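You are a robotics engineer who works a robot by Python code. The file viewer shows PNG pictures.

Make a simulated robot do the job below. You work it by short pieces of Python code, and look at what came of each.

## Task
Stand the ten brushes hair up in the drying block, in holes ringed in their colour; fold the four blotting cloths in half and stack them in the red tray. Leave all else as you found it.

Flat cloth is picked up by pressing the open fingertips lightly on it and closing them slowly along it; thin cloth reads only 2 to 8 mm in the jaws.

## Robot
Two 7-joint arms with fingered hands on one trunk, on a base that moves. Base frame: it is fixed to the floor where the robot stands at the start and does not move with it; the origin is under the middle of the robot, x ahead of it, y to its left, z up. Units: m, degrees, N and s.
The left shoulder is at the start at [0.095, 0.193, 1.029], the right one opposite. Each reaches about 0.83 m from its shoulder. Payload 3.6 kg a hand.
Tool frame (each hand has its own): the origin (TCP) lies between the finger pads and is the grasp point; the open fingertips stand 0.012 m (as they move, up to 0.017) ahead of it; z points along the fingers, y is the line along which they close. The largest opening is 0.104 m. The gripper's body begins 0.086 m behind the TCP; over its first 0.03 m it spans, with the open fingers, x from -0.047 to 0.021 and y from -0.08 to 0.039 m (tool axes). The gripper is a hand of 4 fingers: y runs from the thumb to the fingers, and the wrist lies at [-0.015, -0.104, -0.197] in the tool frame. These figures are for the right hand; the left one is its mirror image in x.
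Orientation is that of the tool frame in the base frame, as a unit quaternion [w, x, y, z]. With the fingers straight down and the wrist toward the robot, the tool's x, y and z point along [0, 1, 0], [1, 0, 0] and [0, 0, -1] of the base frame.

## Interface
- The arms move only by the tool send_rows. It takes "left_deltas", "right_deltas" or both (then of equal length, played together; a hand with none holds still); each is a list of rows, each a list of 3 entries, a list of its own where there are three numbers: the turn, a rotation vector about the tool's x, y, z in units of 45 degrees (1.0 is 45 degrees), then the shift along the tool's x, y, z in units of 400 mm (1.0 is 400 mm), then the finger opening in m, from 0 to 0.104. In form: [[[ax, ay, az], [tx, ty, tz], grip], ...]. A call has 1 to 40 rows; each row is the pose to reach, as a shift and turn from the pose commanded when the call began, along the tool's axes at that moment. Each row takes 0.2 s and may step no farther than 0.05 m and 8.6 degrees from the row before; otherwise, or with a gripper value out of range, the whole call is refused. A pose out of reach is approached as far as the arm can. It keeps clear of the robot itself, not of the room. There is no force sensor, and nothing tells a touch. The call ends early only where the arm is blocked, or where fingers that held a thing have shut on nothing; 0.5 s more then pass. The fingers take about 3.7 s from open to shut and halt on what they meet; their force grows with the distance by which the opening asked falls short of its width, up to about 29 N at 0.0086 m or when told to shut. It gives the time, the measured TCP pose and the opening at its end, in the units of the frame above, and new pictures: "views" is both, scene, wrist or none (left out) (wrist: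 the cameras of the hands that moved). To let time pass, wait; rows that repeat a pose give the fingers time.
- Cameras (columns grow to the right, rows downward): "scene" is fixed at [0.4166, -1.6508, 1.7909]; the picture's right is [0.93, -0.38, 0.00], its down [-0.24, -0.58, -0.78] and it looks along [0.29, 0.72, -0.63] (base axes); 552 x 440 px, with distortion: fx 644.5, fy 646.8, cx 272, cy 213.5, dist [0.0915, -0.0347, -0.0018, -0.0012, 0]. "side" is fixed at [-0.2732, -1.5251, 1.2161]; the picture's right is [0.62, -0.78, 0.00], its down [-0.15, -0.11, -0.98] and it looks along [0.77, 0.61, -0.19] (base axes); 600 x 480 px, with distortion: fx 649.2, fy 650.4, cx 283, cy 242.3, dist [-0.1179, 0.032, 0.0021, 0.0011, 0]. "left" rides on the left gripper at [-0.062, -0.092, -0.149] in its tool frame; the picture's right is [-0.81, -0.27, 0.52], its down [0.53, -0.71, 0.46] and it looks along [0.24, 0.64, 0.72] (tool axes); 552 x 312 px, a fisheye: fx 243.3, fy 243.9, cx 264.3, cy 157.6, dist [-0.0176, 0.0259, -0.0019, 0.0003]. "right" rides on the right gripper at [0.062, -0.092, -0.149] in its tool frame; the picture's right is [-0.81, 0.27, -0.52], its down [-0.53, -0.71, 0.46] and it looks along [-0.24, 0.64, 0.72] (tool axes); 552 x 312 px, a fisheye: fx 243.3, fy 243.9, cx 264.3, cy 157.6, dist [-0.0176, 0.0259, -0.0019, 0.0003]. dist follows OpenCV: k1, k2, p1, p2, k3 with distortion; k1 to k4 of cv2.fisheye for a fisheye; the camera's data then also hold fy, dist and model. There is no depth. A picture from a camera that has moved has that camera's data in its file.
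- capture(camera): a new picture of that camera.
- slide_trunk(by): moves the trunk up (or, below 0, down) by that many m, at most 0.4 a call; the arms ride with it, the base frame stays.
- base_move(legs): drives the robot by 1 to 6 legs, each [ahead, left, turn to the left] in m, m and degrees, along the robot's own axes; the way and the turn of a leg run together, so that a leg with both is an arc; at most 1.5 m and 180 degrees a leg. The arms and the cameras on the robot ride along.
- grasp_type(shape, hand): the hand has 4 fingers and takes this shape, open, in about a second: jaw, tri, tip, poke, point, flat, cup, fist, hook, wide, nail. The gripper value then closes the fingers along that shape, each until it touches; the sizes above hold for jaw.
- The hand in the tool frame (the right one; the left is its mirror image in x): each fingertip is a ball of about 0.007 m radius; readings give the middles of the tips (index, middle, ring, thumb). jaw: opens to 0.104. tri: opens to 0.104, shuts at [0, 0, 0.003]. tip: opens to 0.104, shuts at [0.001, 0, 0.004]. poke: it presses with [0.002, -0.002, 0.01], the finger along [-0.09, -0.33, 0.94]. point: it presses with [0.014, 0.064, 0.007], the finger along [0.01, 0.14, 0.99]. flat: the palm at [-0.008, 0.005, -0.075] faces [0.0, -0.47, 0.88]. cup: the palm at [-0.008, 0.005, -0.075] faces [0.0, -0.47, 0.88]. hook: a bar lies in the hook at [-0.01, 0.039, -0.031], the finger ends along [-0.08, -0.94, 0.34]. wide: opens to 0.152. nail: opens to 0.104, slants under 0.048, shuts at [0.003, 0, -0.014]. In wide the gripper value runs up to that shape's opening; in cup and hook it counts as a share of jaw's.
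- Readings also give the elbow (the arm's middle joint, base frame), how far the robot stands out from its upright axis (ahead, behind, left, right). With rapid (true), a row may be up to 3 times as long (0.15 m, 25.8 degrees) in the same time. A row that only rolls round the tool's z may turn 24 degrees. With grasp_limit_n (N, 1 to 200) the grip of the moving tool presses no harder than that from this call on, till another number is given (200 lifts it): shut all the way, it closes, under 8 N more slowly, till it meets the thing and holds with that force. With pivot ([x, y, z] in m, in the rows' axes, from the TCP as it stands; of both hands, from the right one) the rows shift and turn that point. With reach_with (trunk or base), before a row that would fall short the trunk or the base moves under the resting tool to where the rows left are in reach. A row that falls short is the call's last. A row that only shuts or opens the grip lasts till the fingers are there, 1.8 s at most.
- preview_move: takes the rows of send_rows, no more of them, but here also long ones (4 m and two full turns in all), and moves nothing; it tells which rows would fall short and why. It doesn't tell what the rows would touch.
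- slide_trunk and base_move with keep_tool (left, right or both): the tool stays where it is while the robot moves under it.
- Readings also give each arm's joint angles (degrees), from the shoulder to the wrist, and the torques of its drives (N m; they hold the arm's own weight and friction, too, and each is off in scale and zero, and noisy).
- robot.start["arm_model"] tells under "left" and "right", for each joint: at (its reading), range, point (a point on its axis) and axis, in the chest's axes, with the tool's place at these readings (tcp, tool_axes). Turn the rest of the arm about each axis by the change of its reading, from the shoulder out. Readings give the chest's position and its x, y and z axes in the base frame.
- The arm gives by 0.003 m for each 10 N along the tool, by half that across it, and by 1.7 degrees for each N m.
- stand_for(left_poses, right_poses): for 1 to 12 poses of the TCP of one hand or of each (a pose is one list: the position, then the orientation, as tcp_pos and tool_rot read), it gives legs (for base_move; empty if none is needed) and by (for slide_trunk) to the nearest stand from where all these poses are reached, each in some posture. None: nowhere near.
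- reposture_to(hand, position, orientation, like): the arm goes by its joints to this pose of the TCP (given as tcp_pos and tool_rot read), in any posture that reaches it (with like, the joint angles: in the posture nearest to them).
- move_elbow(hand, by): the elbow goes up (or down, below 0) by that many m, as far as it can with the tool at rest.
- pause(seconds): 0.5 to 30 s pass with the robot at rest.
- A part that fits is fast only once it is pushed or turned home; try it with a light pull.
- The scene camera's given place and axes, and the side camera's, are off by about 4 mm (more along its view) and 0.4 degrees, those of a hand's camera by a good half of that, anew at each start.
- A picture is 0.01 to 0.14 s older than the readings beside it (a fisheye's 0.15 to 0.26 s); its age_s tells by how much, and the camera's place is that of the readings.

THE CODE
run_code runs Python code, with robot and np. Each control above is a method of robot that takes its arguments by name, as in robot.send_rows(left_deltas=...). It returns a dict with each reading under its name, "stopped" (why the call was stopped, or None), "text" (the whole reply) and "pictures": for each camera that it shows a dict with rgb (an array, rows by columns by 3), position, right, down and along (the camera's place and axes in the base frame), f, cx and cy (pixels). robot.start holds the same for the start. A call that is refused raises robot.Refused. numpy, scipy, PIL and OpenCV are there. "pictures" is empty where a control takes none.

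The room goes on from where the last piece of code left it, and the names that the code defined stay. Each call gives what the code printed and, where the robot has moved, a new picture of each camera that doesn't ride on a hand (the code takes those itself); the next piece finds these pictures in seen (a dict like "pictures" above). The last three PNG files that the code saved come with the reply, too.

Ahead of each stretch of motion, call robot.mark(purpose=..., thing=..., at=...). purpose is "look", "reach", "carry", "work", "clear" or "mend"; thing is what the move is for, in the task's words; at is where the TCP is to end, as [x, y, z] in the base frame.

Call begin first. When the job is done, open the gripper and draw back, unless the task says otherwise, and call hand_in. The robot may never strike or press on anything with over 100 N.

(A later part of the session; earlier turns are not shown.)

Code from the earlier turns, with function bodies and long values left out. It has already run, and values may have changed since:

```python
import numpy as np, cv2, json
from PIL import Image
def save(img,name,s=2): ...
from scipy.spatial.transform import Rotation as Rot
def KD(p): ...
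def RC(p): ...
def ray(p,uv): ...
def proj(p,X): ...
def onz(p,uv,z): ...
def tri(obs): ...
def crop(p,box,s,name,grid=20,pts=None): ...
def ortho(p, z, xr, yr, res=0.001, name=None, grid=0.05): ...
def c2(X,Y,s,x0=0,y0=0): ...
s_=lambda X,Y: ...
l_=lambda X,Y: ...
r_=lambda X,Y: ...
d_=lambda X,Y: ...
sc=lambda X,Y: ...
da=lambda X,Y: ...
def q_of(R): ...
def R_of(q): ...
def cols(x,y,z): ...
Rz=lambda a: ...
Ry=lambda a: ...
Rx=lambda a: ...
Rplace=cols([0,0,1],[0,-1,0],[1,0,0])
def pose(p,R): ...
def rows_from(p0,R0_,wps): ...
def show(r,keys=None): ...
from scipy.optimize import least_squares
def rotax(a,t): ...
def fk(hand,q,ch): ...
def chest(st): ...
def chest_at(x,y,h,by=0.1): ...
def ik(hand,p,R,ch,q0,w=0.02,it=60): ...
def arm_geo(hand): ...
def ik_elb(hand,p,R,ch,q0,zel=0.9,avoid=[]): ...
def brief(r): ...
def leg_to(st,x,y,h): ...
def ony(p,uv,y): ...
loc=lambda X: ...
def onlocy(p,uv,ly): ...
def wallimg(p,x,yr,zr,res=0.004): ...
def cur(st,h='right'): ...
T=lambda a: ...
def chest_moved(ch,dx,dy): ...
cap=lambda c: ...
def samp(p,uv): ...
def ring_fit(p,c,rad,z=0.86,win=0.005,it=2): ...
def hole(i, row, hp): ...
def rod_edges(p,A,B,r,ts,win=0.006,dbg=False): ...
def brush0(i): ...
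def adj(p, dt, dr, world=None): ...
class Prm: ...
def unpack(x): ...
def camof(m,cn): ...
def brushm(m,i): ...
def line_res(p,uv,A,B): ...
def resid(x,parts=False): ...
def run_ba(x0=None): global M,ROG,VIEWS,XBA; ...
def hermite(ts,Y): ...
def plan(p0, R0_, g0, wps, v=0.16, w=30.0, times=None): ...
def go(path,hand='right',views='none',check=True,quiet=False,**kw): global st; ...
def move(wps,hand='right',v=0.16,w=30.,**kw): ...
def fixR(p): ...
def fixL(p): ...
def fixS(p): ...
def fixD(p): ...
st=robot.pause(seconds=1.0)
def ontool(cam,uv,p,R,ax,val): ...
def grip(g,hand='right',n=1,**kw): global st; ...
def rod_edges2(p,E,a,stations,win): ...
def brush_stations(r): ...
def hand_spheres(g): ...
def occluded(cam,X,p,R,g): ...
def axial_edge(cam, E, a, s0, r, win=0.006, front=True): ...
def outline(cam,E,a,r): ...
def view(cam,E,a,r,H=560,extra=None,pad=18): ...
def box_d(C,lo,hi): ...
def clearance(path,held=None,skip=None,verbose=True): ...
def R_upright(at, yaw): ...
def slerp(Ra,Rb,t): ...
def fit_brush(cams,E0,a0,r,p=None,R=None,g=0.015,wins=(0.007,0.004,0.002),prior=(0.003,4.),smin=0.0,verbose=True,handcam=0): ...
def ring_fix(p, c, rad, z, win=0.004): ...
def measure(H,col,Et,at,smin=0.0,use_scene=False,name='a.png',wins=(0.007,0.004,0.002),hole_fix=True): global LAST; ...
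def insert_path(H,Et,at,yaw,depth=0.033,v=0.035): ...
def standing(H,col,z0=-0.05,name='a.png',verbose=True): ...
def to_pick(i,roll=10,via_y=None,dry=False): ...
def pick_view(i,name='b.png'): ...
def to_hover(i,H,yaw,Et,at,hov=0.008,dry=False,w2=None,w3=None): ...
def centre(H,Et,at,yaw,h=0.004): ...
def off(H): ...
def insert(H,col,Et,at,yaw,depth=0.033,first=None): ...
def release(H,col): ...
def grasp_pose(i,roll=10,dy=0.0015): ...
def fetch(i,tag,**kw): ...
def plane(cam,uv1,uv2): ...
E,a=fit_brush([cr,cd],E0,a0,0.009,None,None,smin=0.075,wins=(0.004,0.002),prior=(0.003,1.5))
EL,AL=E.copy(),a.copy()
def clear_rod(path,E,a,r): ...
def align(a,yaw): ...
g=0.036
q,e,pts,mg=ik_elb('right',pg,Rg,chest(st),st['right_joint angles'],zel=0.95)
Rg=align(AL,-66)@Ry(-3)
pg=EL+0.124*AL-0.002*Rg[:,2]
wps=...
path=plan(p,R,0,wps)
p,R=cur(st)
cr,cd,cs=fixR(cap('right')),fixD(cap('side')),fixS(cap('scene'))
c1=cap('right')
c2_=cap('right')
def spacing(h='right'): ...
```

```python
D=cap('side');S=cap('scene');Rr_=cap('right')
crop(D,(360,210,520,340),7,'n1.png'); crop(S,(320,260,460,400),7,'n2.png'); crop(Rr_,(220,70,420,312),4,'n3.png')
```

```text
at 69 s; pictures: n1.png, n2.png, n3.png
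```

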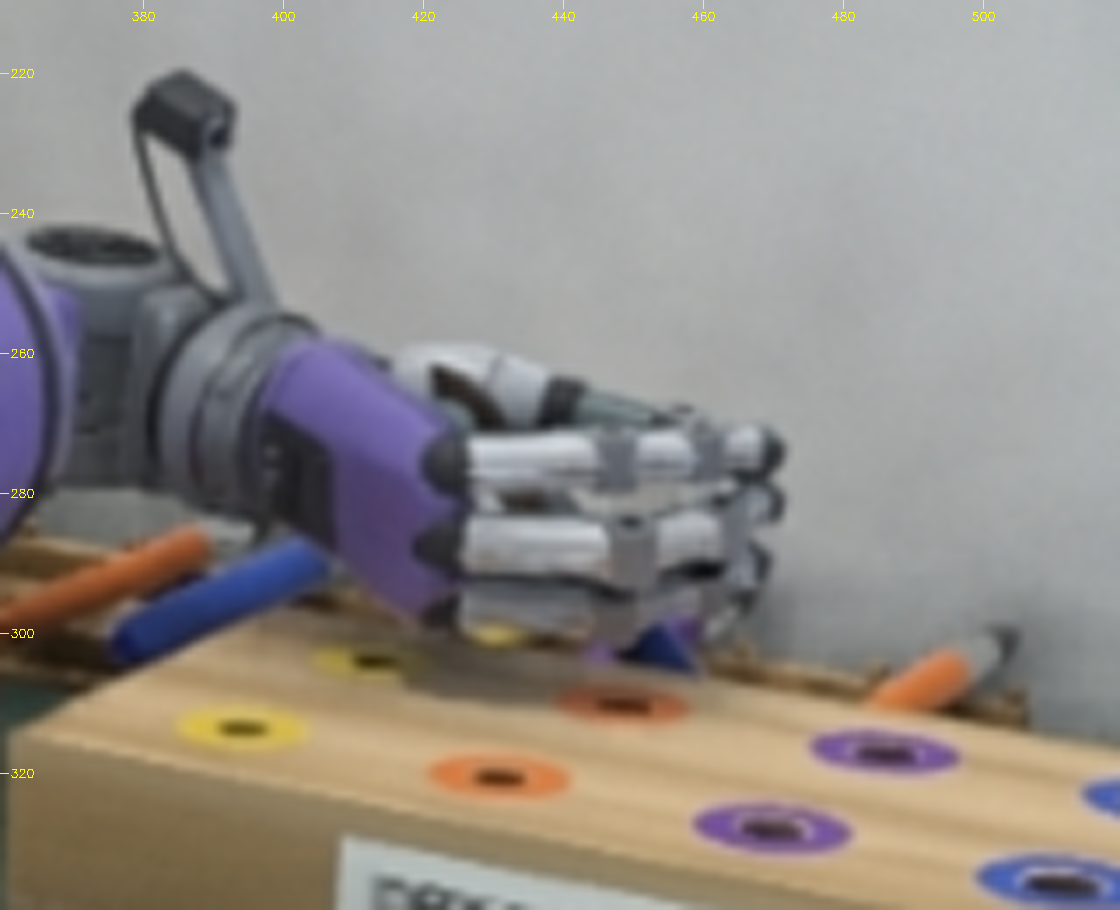

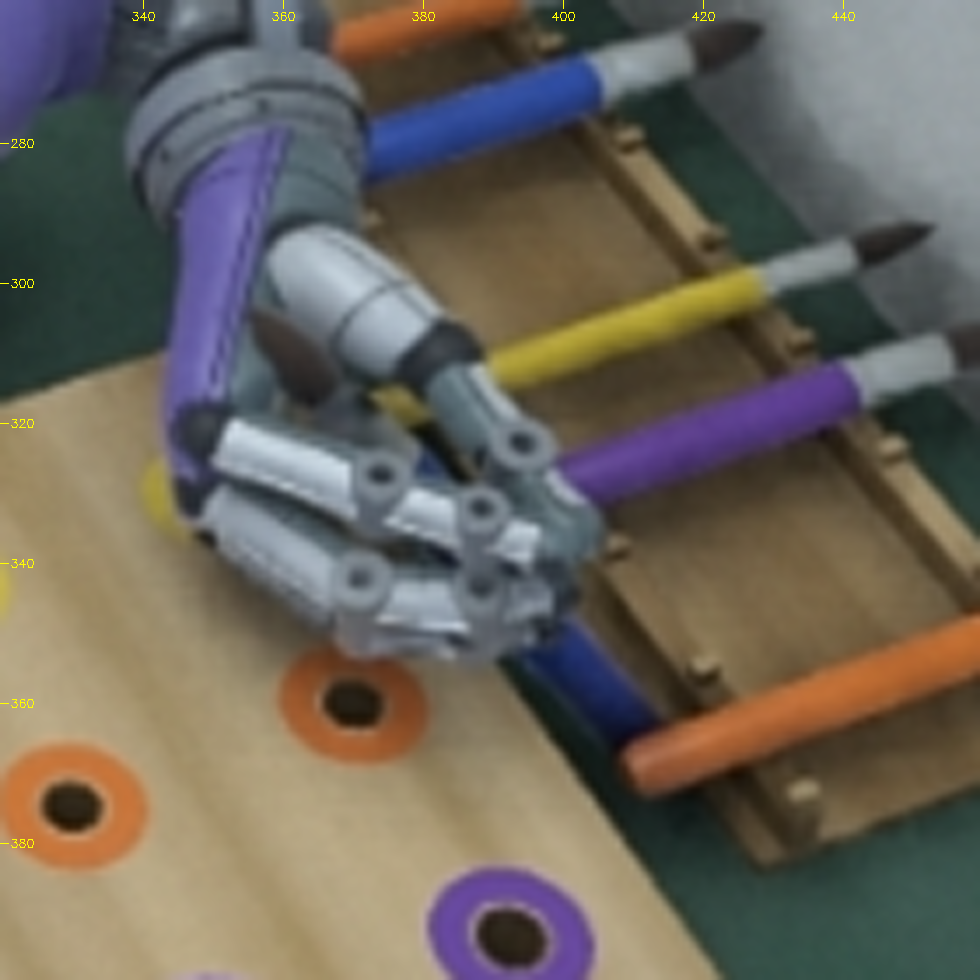

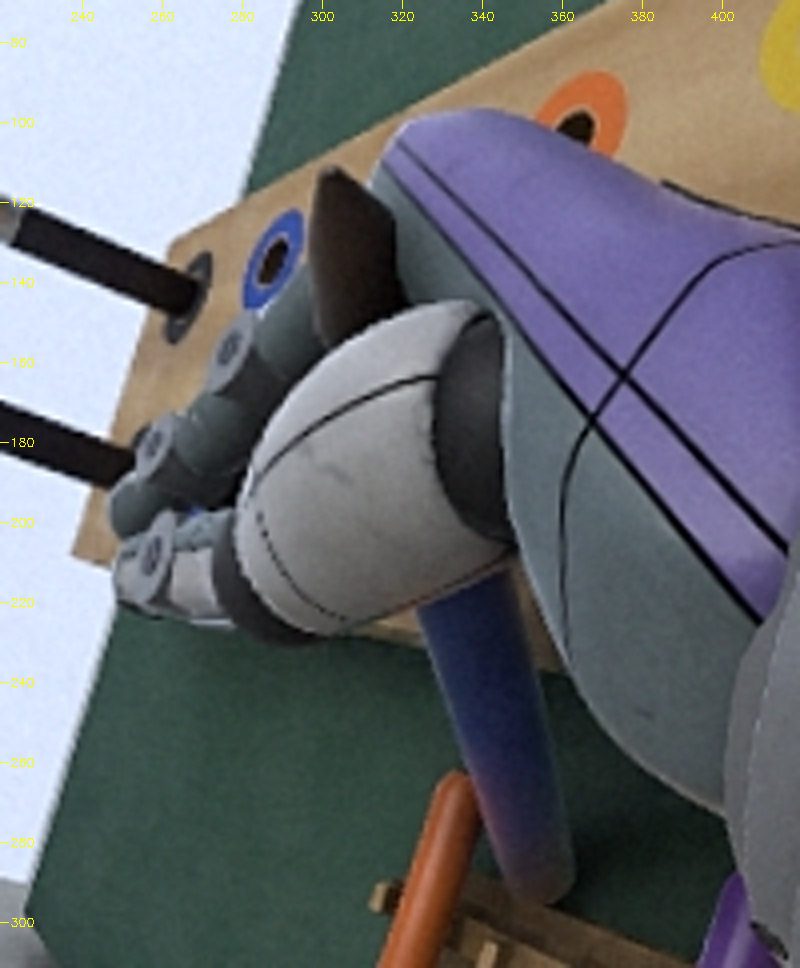

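```python
cs_prev=cs; cr_prev=cr; cd_prev=cd
cd,cs,cr=fixD(D),fixS(S),fixR(Rr_); p,R=cur(st)
tip,e=tri([(cd,c2(432,366,7,360,210)),(cs,c2(253,310,7,320,260)),(cr,c2(330,168,4,220,70))]); print(tip,e,R.T@(tip-p))
foot=onz(cr,c2(545,880,4,220,70),0.807)[0]; print(foot,np.linalg.norm(foot-tip))
a0=(tip-foot)/np.linalg.norm(tip-foot); E0=tip-0.191*a0; print(E0,a0)
tips=p+np.array(st['right_fingertips'])@R.T
def circ(cam,X,r):
    v=X-cam['position']; u=np.cross(v,[0,0,1.]);u/=np.linalg.norm(u); w=np.cross(v,u);w/=np.linalg.norm(w)
    return proj(cam,[X+r*(np.cos(t)*u+np.sin(t)*w) for t in np.linspace(0,2*np.pi,14,endpoint=False)])
def dots(cam,box,s,uv):
    im=crop(cam,box,s,None,grid=0)
    for q in uv: cv2.circle(im,(int((q[0]-box[0]+.5)*s),int((q[1]-box[1]+.5)*s)),1,(255,0,255),-1)
    return im
a1=dots(cs,(370,310,420,360),14,np.concatenate([circ(cs,t,0.007) for t in tips[[0,3]]]))
a2=dots(cd,(435,258,485,308),14,np.concatenate([circ(cd,t,0.007) for t in tips[:3]]))
Image.fromarray(np.hstack([a1,a2])).save('n4.png')
pp=np.array([0.8797,-1.0198,0.9233]); tp=pp+np.array([[0.0068,0.0246,0.0038],[-0.0115,0.0252,0.0042],[-0.0272,0.0258,0.0007],[0.0005,-0.0258,0.0034]])@R.T
a1=dots(cs_prev,(355,300,415,360),12,np.concatenate([circ(cs_prev,t,0.007) for t in tp[[0,3]]]))
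a2=dots(cr_prev,(235,160,295,220),12,np.concatenate([circ(cr_prev,t,0.007) for t in tp[[0,1]]]))
Image.fromarray(np.hstack([a1,a2])).save('n5.png')
Image.fromarray(np.hstack([view(c,E0,a0,0.009) for c in (cr,cd,cs)])).save('n6.png')
```

```text
[ 0.85   -0.9748  0.95  ] [array([-0.2,  0. ]), array([-0.8,  0. ]), array([-2.1,  2.7])] [ 0.0312  0.0041 -0.0822]
[ 0.9474 -1.0377  0.807 ] 0.18409054385680224
[ 0.951  -1.04    0.8016] [-0.5289  0.3416  0.7769]
at 69 s; pictures: n4.png, n5.png, n6.png
```

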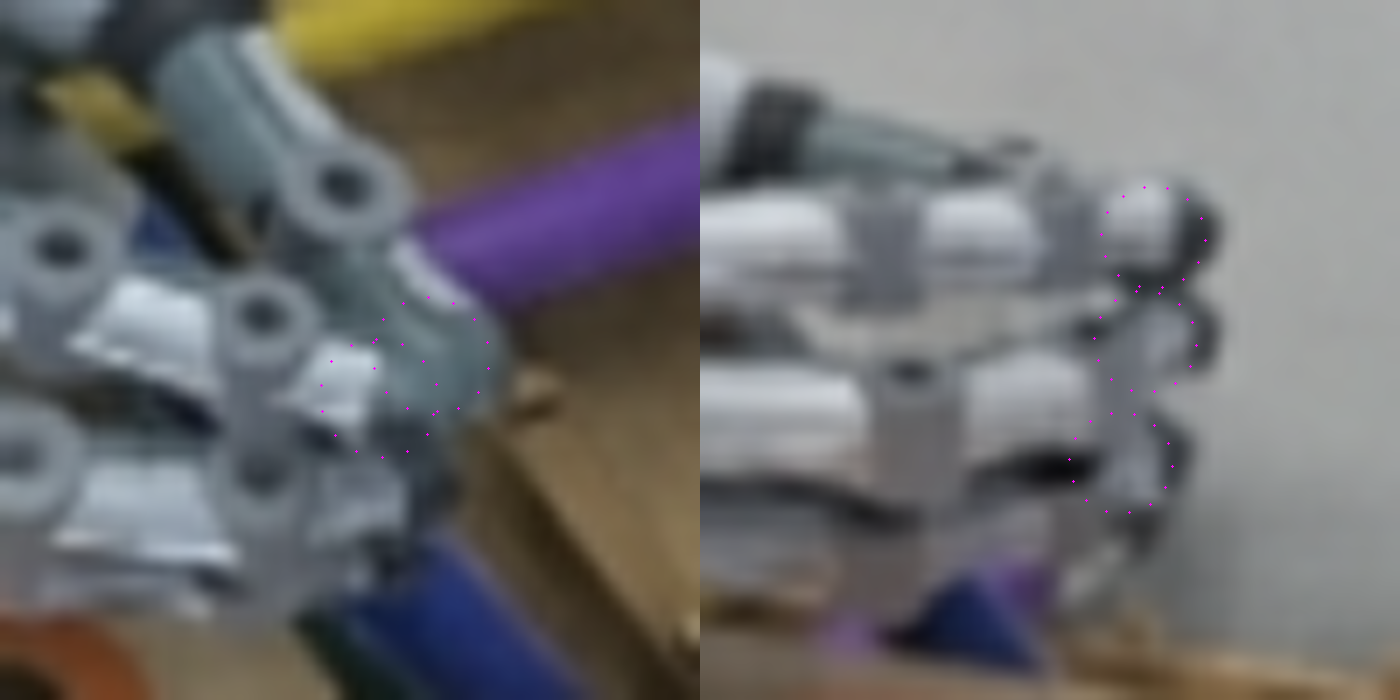

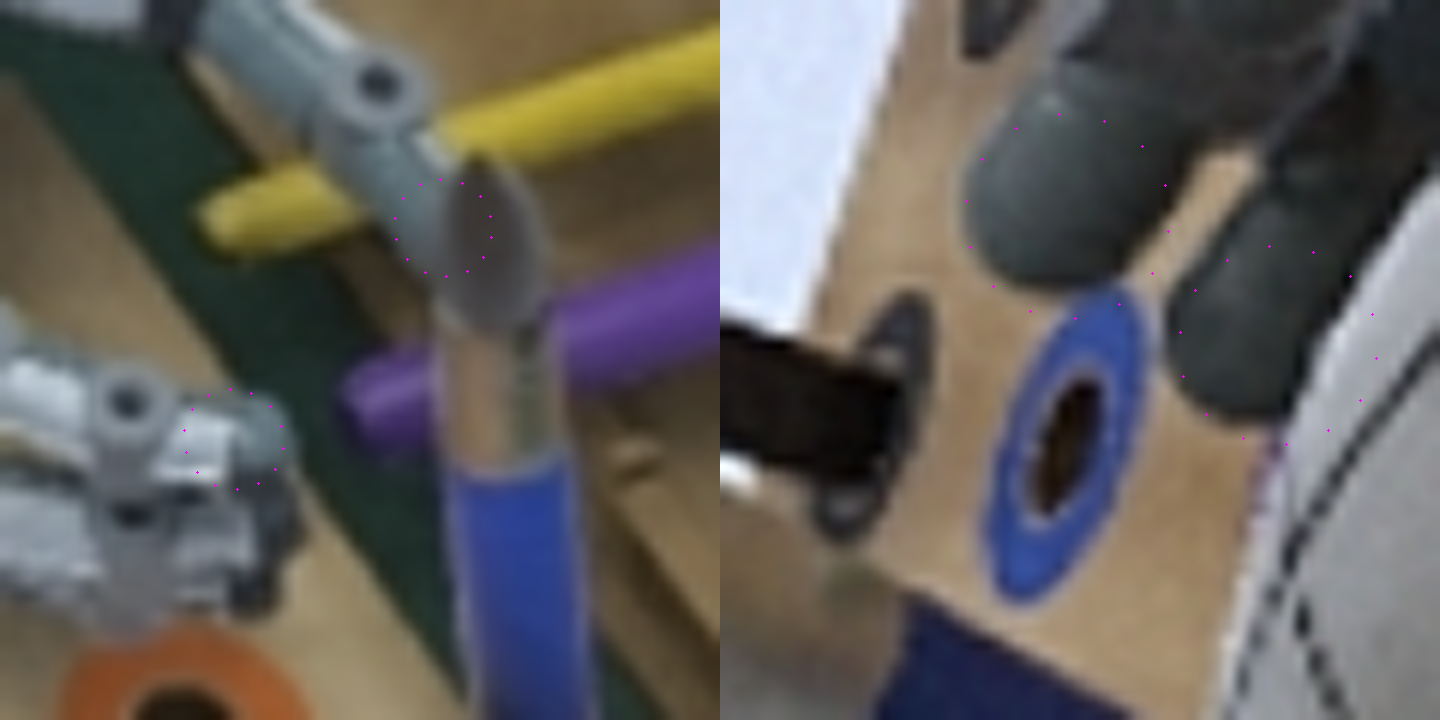

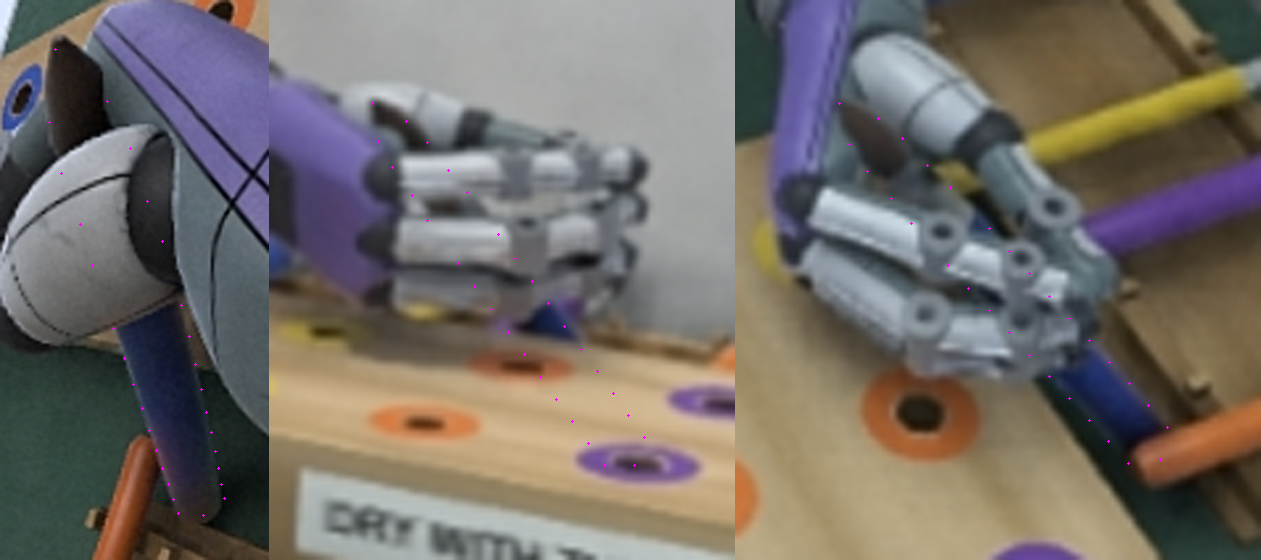

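```python
robot.mark(purpose="mend",thing="blue brush",at=[float(k) for k in cur(st,'left')[0]])
st=robot.grasp_type(shape='hook',hand='left'); print(st['left_fingertips'],st['left_opening'],st['clock'])
l1=cap('left')
print(st['right_fingertips'])
save(l1['rgb'],'k1.png',2)
```

```text
[[-0.0083, 0.0341, -0.0146], [0.0104, 0.0388, -0.0086], [0.0284, 0.0342, -0.014], [-0.0497, 0.0485, -0.0414]] 0.04 70.2
[[0.006, 0.0032, 0.0042], [-0.0112, 0.0013, 0.0042], [-0.0278, 0.0036, 0.001], [-0.0001, -0.0059, 0.0031]]
at 70 s; pictures: scene, side, k1.png
```

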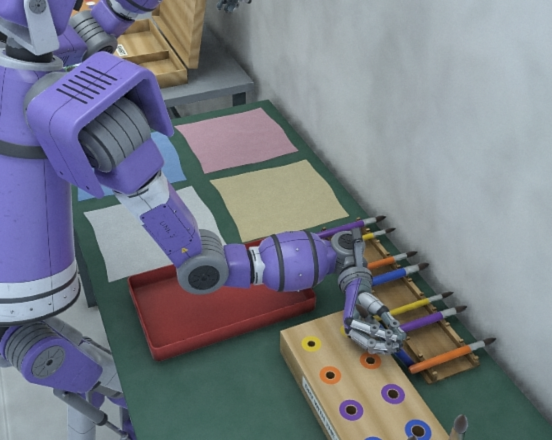

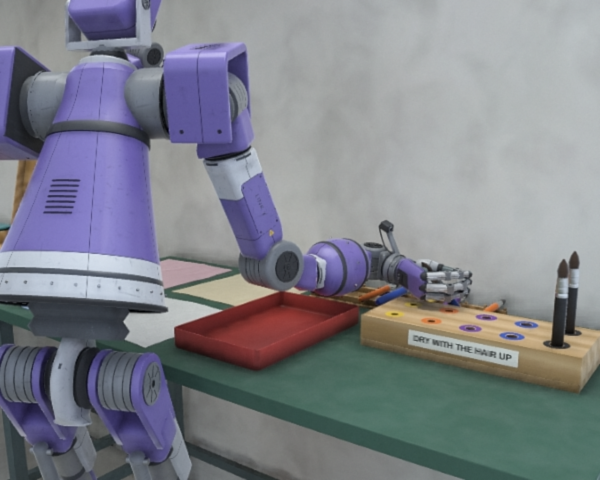

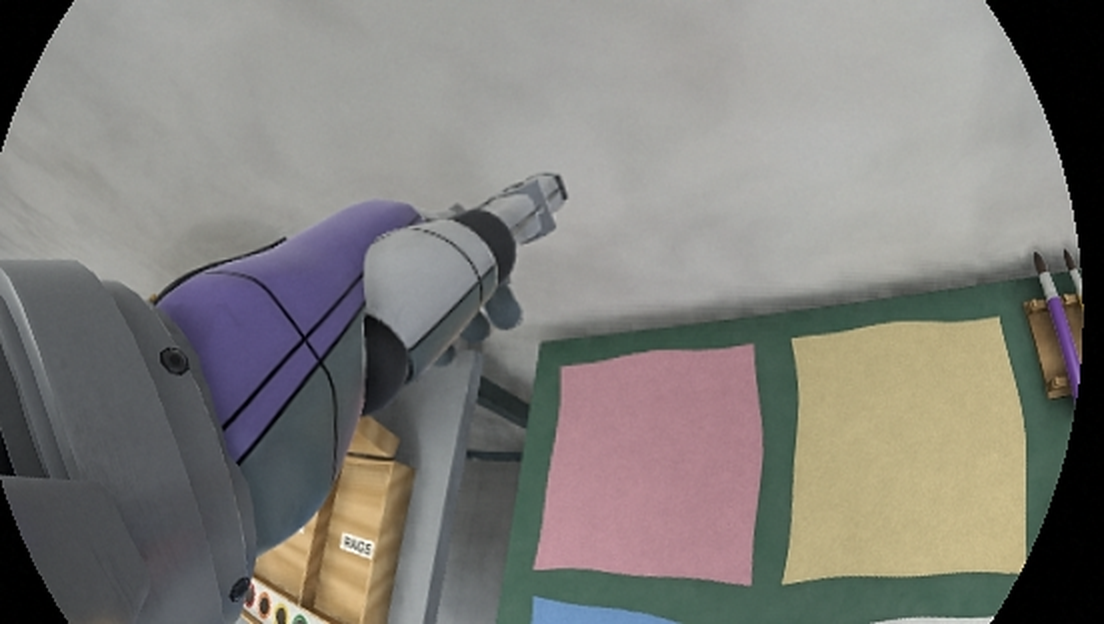

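```python
st=robot.grasp_type(shape='fist',hand='left'); print(st['left_fingertips'],st['left_opening'],st['clock'])
l1=cap('left'); save(l1['rgb'],'k2.png',2)
crop(cap('scene'),(170,0,290,60),8,'k3.png')
```

```text
[[-0.0057, -0.0066, -0.0541], [0.0095, -0.0062, -0.0512], [0.0244, -0.0097, -0.0566], [-0.0214, 0.0204, -0.0188]] 0.0 73.8
at 74 s; pictures: scene, side, k2.png, k3.png
```

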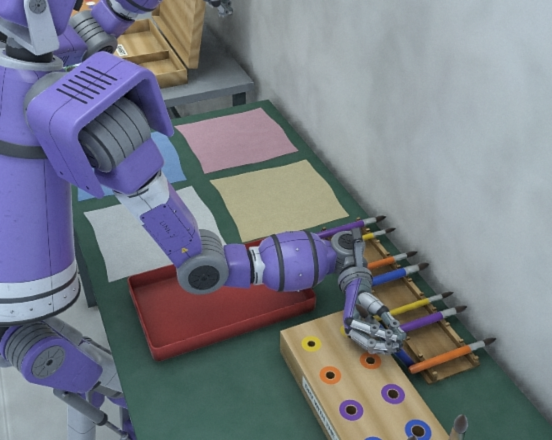

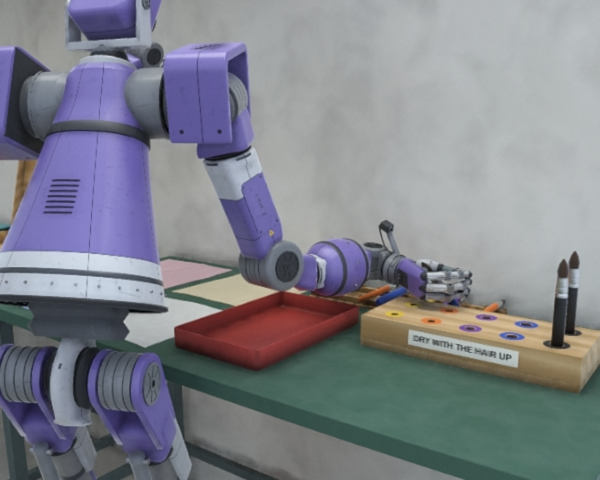

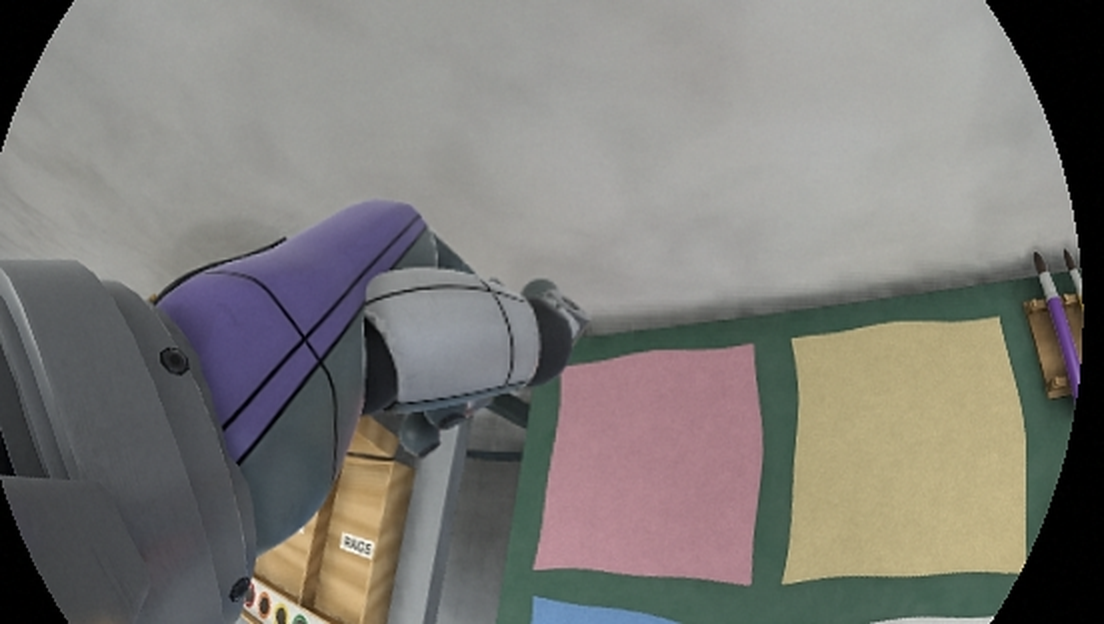

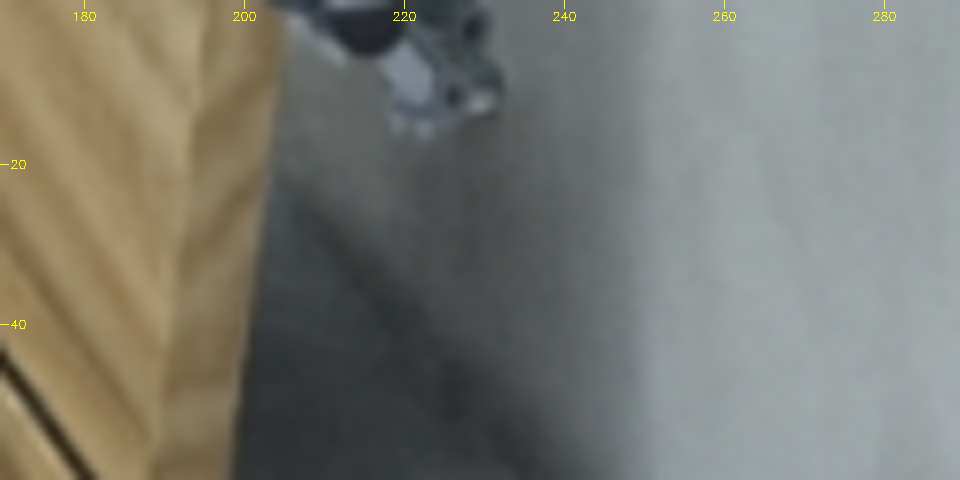

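```python
cd,cs,cr=fixD(cap('side')),fixS(cap('scene')),fixR(cap('right')); p,R=cur(st)
oR=rod_edges(cr,E0,E0+a0,0.009,np.arange(0.012,0.075,0.008),win=0.005); oS=rod_edges(cs,E0,E0+a0,0.009,np.arange(0.03,0.06,0.006),win=0.005)
print([(round(k[1]*1000,1),round(k[2]*1000,1)) for k in oR],[(round(k[1]*1000,1),round(k[2]*1000,1)) for k in oS])
tipobs=[(cd,c2(432,366,7,360,210)),(cs,c2(253,310,7,320,260)),(cr,c2(330,168,4,220,70))]
def f(x):
    T_=x[:3]; a=x[3:]/np.linalg.norm(x[3:]); E=T_-0.191*a
    return np.r_[np.concatenate([(proj(c,T_)[0]-uv)/(2 if c is cr else 0.7) for c,uv in tipobs]),line_res(cr,[k[0] for k in oR],E,T_)/1.5,line_res(cs,[k[0] for k in oS],E,T_)/0.7,(E[2]-0.8045)/0.0015,(np.linalg.norm(x[3:])-1)*100]
s=least_squares(f,np.r_[tip,a0],loss='soft_l1'); AL=s.x[3:]/np.linalg.norm(s.x[3:]); EL=s.x[:3]-0.191*AL; print(EL,AL,np.round(s.fun,1))
nn=np.cross(AL,[0.02,-1,0]); nn/=np.linalg.norm(nn); print('n',nn,'dist to edge',nn@(EL-np.array([0.8962,-1.0,0.8605])))
OFF=np.array([-0.001,0.0015,-0.0005])
EL_=EL+OFF; ff=np.cross(AL,nn); print('f',ff)
def Rpen(beta):
    b=np.radians(beta); y=-ff; z=-np.cos(b)*AL+np.sin(b)*nn; return cols(np.cross(y,z),y,z)
c0=R.T@(EL_+0.16*AL-p); print('now in tool',c0,R.T@AL)
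R1_=Rpen(52); c1_=np.array([0.004,-0.004,-0.066])
ph1=[]
for t in np.linspace(0,1,6)[1:]:
    Rt=slerp(R,R1_,t); ph1.append((EL_+0.16*AL-Rt@(c0+(c1_-c0)*t),Rt,0.0,0.05))
path1=plan(p,R,0,ph1,w=22); print(len(path1)); clearance(path1); print(clear_rod(path1,EL_,AL,0.009))
ph2=[]
for t in np.linspace(0,1,4)[1:]:
    Rt=Rpen(52+(18-52)*t); sc_=0.155+(0.122-0.155)*t; ct=np.array([0.0-0.002*t,-0.005,-0.063+0.0665*t]); ph2.append((EL_+sc_*AL-Rt@ct,Rt,0.028,0.04))
path2=plan(path1[-1][0],R1_,0.028,ph2,w=20); print(len(path2)); clearance(path2); print(clear_rod(path2,EL_,AL,0.009))
print(robot.preview_move(right_deltas=rows_from(p,R,(path1+path2)[:40]))['text'])
for pp_,RR,g in (path1[-1],path2[-1]):
    q,e,pts,mg=ik_elb('right',pp_,RR,chest(st),st['right_joint angles'],zel=0.93); print(np.round(q),round(e,4),pts[3],pts[5],pp_)
```

```text
[(np.float64(0.8), np.float64(17.7)), (np.float64(0.8), np.float64(17.9)), (np.float64(0.7), np.float64(18.1)), (np.float64(0.6), np.float64(18.0)), (np.float64(0.6), np.float64(18.1)), (np.float64(0.5), np.float64(18.0)), (np.float64(0.1), np.float64(18.3)), (np.float64(0.2), np.float64(18.5))] [(np.float64(-0.4), np.float64(18.5)), (np.float64(-0.4), np.float64(18.3)), (np.float64(4.9), np.float64(19.9)), (np.float64(0.6), np.float64(17.6)), (np.float64(3.7), np.float64(20.0))]
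[ 0.9497 -1.0419  0.8024] [-0.5274  0.352   0.7733] [-0.7  0.1 -1.9  0.1 -0.9  0.4  0.  -0.  -0.   0.   0.   0.   0.3  0.2  1.   1.  -3.   0.2 -2.1 -1.4  0. ]
n [0.8295 0.0166 0.5582] dist to edge 0.011286267821527756
f [ 0.1837  0.9358 -0.3008]
now in tool [ 0.0049 -0.0002 -0.0688] [ 0.8454  0.1771 -0.5039]
16
 clear mm: {'hand-block': (-11, 15), 'hand-tray': (-13, 12)}
[-2 -2 -2 -2 -2 -2 -2 -1 -1 -1 -1  0  0  0  1  1]
10
 clear mm: {'hand-block': (-9, 0), 'hand-tray': (-8, 0)}
[ 2  5  5  4  2  1  1  0 -1 -1]
every row is in reach
right fingertips at the last pose, as now bent (base frame): [[0.888, -1.005, 0.905], [0.878, -1.005, 0.891], [0.864, -1.008, 0.88], [0.885, -0.996, 0.898]]
[ 1.  7. 35. 93. 85. 46.  5.] 0.0 [ 0.4731 -0.8385  0.9511] [ 0.7526 -0.8688  0.8822] [ 0.9278 -1.0024  0.9207]
[ -6.  11.  30. 114. 130.  70. -49.] 0.0 [ 0.4548 -0.8723  0.9657] [ 0.7424 -0.8398  0.9694] [ 0.882  -1.0007  0.9013]
at 76 s; pictures: scene, side
```

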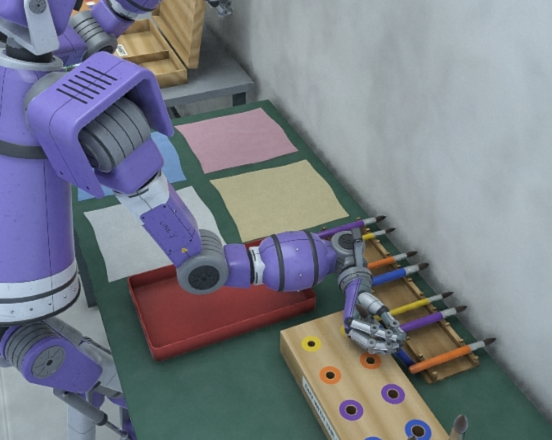

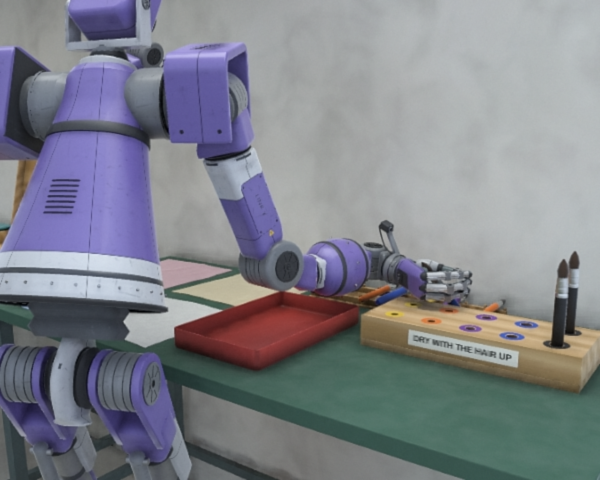

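```python
def Rpen(beta,spin=0):
    b=np.radians(beta); Q=Rot.from_rotvec(AL*np.radians(spin)).as_matrix(); y=-Q@ff; z=-np.cos(b)*AL+np.sin(b)*(Q@nn); return cols(np.cross(y,z),y,z)
for sp in (-10,10): print(sp,Rpen(37,sp)@np.array([-0.015,-0.104,-0.197]))
R1_=Rpen(37,-8); c1_=np.array([0.004,-0.004,-0.065])
ph1=[]
for t in np.linspace(0,1,6)[1:]:
    Rt=slerp(R,R1_,t); ph1.append((EL_+0.16*AL-Rt@(c0+(c1_-c0)*t),Rt,0.0,0.05))
path1=plan(p,R,0,ph1,w=22); print(len(path1)); b=clearance(path1); print(clear_rod(path1,EL_,AL,0.009))
qq=st['right_joint angles']
for pp_,RR,g in path1[::4]+[path1[-1]]:
    qq,e,pts,mg=ik_elb('right',pp_,RR,chest(st),qq,zel=0.93); print(np.round(qq),round(e,4),pts[3],pts[5],pp_)
```

```text
-10 [-0.1469  0.1674  0.0154]
10 [-0.1852  0.1244  0.0089]
15
 clear mm: {'hand-block': (7, 0), 'hand-tray': (15, 7)}
[-2 -2 -3 -3 -3 -3 -3 -3 -3 -3 -3 -2 -2 -2 -2]
[36.  6. 46. 72. 87. 86. 12.] 0.0 [ 0.6291 -0.7489  0.9604] [ 0.9061 -0.8229  0.9208] [ 0.894  -1.0462  0.9232]
[24.  7. 37. 81. 95. 81.  2.] 0.0 [ 0.5803 -0.7781  0.9459] [ 0.8651 -0.8179  0.9127] [ 0.9054 -1.0377  0.9198]
[ 14.   7.  33.  90. 100.  72.  -8.] 0.0 [ 0.5337 -0.8031  0.9419] [ 0.8209 -0.8236  0.9112] [ 0.9143 -1.0268  0.9145]
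[  5.   7.  33.  98. 107.  60. -19.] 0.0 [ 0.4925 -0.8266  0.9462] [ 0.7802 -0.84    0.9169] [ 0.9194 -1.0148  0.908 ]
[  3.   7.  33. 100. 110.  56. -22.] 0.0 [ 0.4814 -0.8332  0.9487] [ 0.7692 -0.8468  0.9201] [ 0.9204 -1.011   0.9059]
at 76 s; pictures: none, as the robot has not moved
```

```python
robot.mark(purpose="mend",thing="blue brush",at=[float(k) for k in path1[-1][0]])
go(path1)
def look3(E,a,r,name,pad=25):
    global cd,cs,cr
    cd,cs,cr=fixD(cap('side')),fixS(cap('scene')),fixR(cap('right'))
    Image.fromarray(np.hstack([view(c,E,a,r,pad=pad) for c in (cr,cd,cs)])).save(name)
look3(EL,AL,0.009,'p1.png')
```

```text
n 15 t 79.7 stop None pos [ 0.9203 -1.011   0.9059] err mm [-0.1  0.  -0. ] deg [ 0.1  -0.21  0.22] open 0.0 q [-1.5, 14.2, 26.6, 100.3, 114.7, 64.2, -18.0] elb [0.483, -0.873, 0.962] chest z 1.2573
at 80 s; pictures: scene, side, p1.png
```

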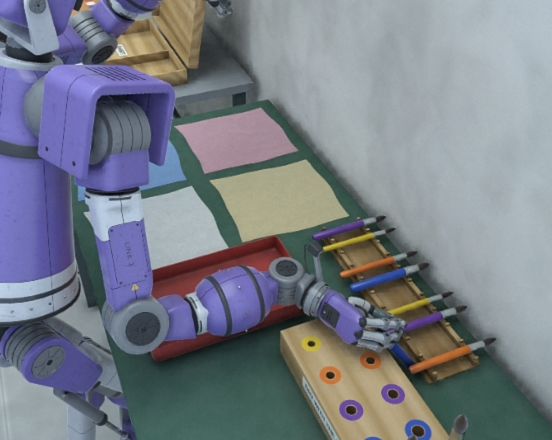

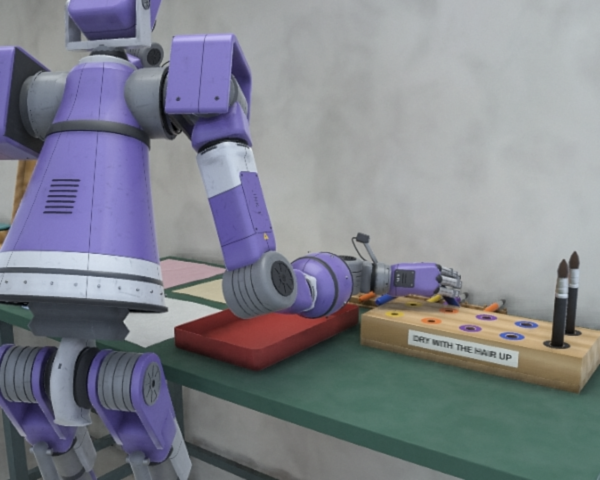

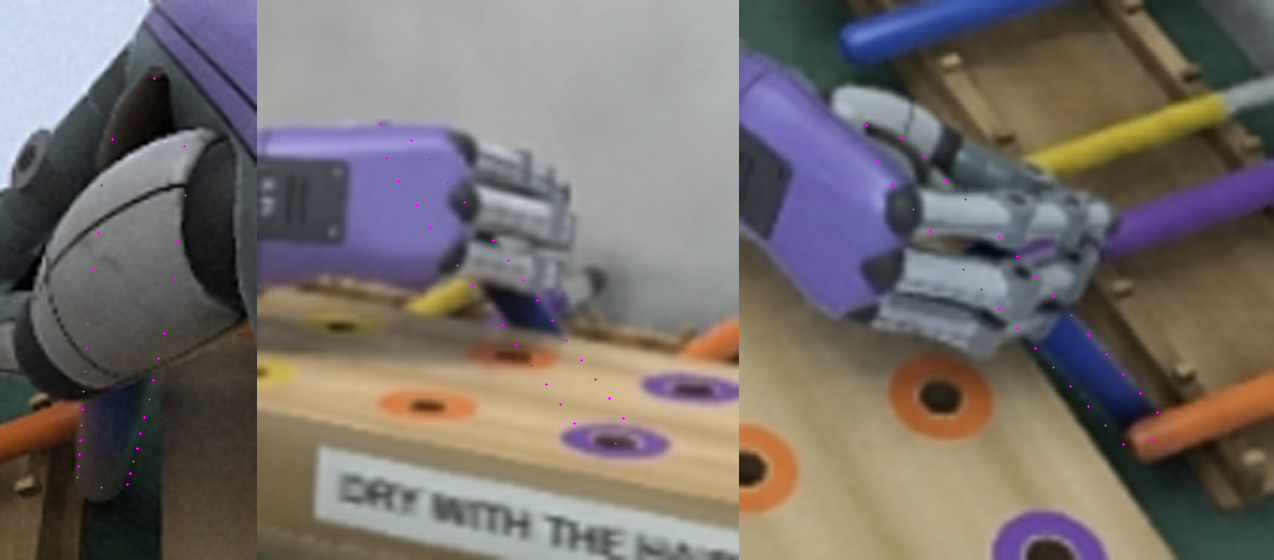

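```python
grip(0.028)
p,R=cur(st); ph2=[]
for t in np.linspace(0,1,4)[1:]:
    Rt=Rpen(37+(16-37)*t,-8+4*t); sc_=0.155+(0.122-0.155)*t; ct=np.array([0.001-0.002*t,-0.0045,-0.061+0.0645*t]); ph2.append((EL_+sc_*AL-Rt@ct,Rt,0.028,0.03))
path2=plan(p,R,0.028,ph2,w=15); print(len(path2)); b=clearance(path2); print(clear_rod(path2,EL_,AL,0.009))
robot.mark(purpose="mend",thing="blue brush",at=[float(k) for k in path2[-1][0]])
go(path2); print(st['right_fingertips'])
look3(EL,AL,0.009,'p2.png')
```

```text
grip t 80.8 None 0.0272 [[0.0054, 0.0207, 0.0039], [-0.0105, 0.0208, 0.0041], [-0.0263, 0.0219, -0.0003], [0.0008, -0.0219, 0.0026]] [0.92, -1.011, 0.9055]
9
 clear mm: {'hand-block': (7, 4), 'hand-tray': (25, 0)}
[0 3 5 3 2 1 0 0 0]
n 9 t 82.9 stop None pos [ 0.8813 -1.0001  0.9008] err mm [-0.1  0.3  0.5] deg [-0.37  0.22  0.14] open 0.0272 q [-4.5, 13.0, 28.3, 114.6, 132.7, 76.5, -49.2] elb [0.466, -0.876, 0.965] chest z 1.2573
[[0.0054, 0.0207, 0.0039], [-0.0105, 0.0208, 0.0041], [-0.0263, 0.0219, -0.0003], [0.0008, -0.0219, 0.0026]]
at 83 s; pictures: scene, side, p2.png
```

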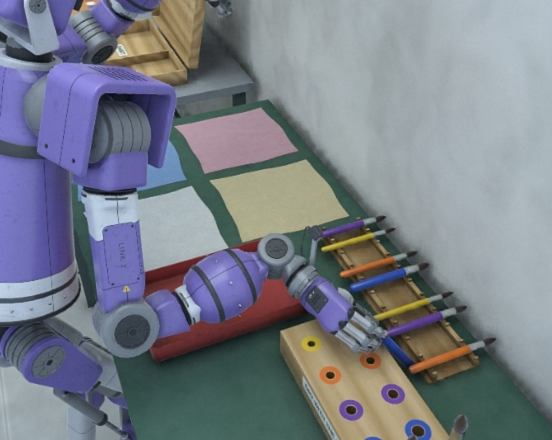

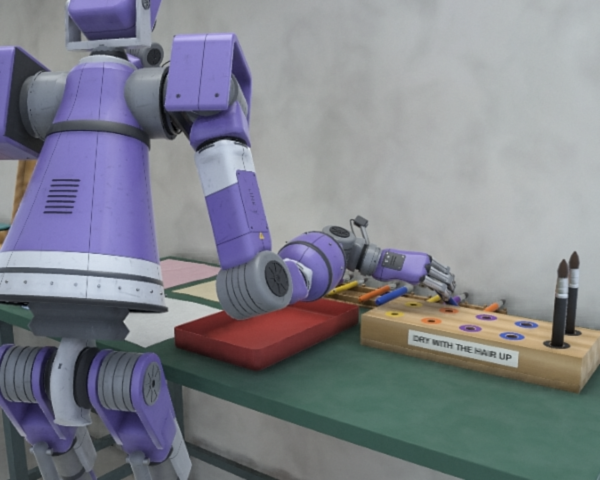

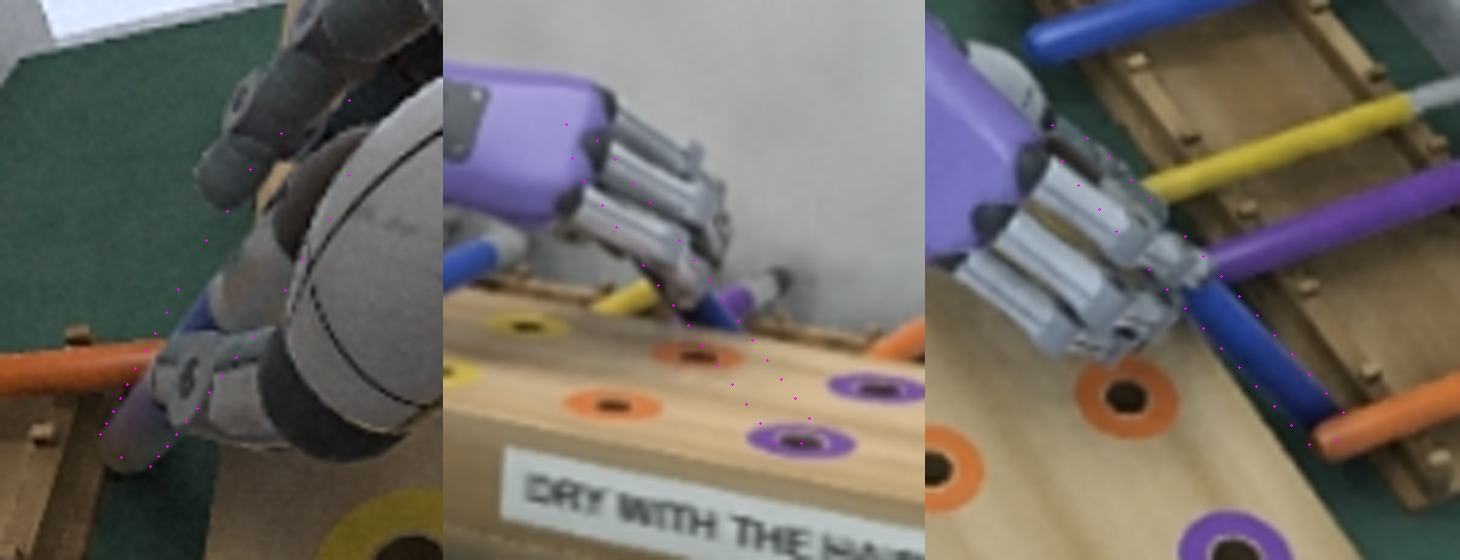

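```python
p,R=cur(st); tips=p+np.array(st['right_fingertips'])@R.T
crop(cr,(215,140,335,280),7,'q1.png',grid=10,pts=proj(cr,tips))
crop(cd,(415,260,485,315),14,'q2.png',grid=10,pts=proj(cd,tips-OFF))
crop(cs,(355,310,425,380),12,'q3.png',grid=10,pts=proj(cs,tips-OFF))
```

```text
at 83 s; pictures: q1.png, q2.png, q3.png
```

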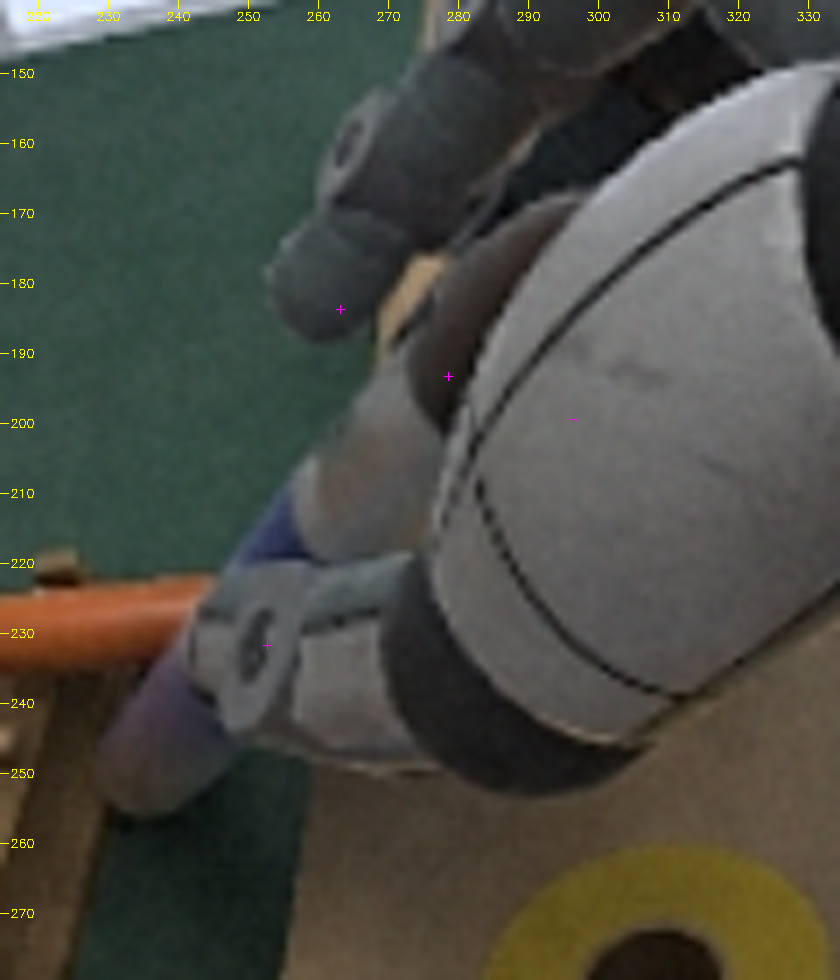

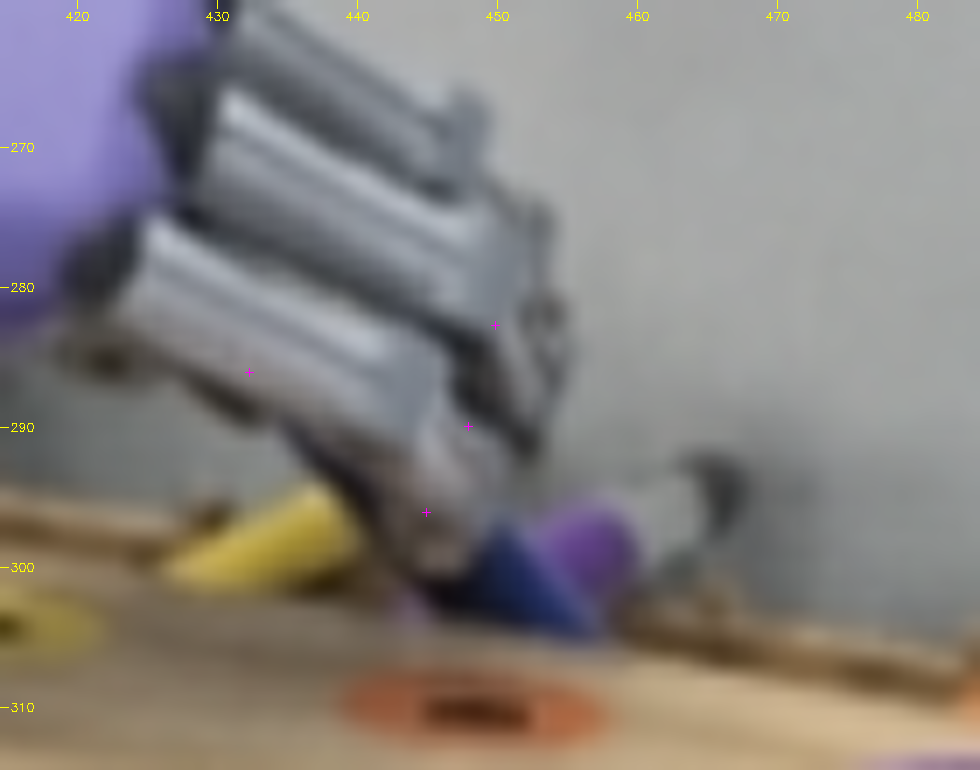

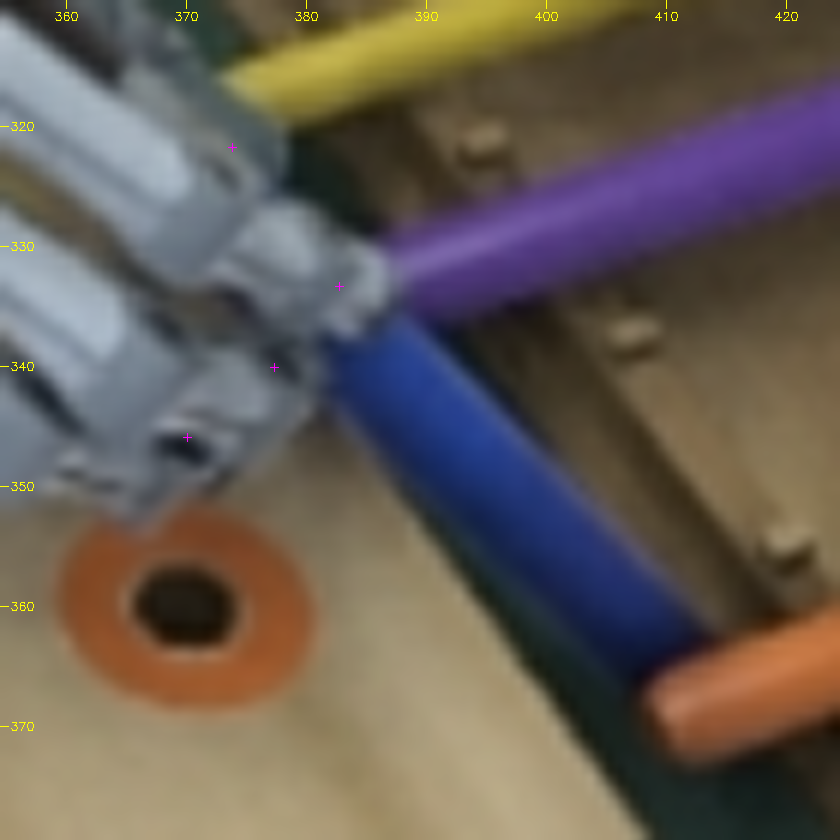

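```python
edge=[(cr,c2(x,y,7,215,140),rr,0.8) for x,y,rr in [(108,738,.009),(165,652,.009),(235,555,.009),(293,477,.009),(385,368,.0075),(215,778,.009),(238,755,.009)]]
edge+=[(cs,c2(x,y,12,355,310),.009,0.7) for x,y in [(420,328),(520,428),(620,532),(700,620),(332,398),(450,518),(540,603),(622,684)]]
edge+=[(cd,c2(x,y,14,415,260),.009,1.0) for x,y in [(512,528),(594,628),(283,442),(400,578)]]
def f(x):
    E=x[:3]; a=x[3:]/np.linalg.norm(x[3:]); out=[]
    for c,uv,rr,sg in edge:
        d=ray(c,uv)[0]; n=np.cross(d,a); n/=np.linalg.norm(n); out.append((abs(n@(E-c['position']))-rr)*1000/sg)
    return np.r_[out,(E-EL)/[0.002,0.003,0.001],(np.linalg.norm(x[3:])-1)*100]
s=least_squares(f,np.r_[EL,AL],loss='soft_l1'); E2=s.x[:3]; A2=s.x[3:]/np.linalg.norm(s.x[3:]); print(E2,A2,np.round(s.fun,1))
Et_=R.T@(E2+OFF-p); at_=R.T@A2
for z in (0.0035,-0.02,-0.04): 
    s_=(z-Et_[2])/at_[2]; print(z,round(s_,4),Et_+s_*at_)
nn2=np.cross(A2,[0.02,-1,0]); nn2/=np.linalg.norm(nn2); print('edge dist',nn2@(E2-np.array([0.8962,-1.0,0.8605])),at_)
look3(E2,A2,0.009,'q4.png')
```

```text
[ 0.9518 -1.0398  0.8026] [-0.5654  0.3461  0.7487] [-1.7 -0.8 -0.9 -1.1 -0.7  0.1  0.1  0.2  0.1 -0.6 -1.9 -1.7 -1.1 -1.6 -1.6  0.5  0.8 -0.7 -1.6  1.   0.7  0.2 -0. ]
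0.0035 0.1217 [-0.0051 -0.0059  0.0035]
-0.02 0.1459 [ 0.0004 -0.0056 -0.02  ]
-0.04 0.1664 [ 0.0052 -0.0053 -0.04  ]
edge dist 0.0093173850625078 [ 0.2307  0.012  -0.973 ]
at 83 s; pictures: q4.png
```

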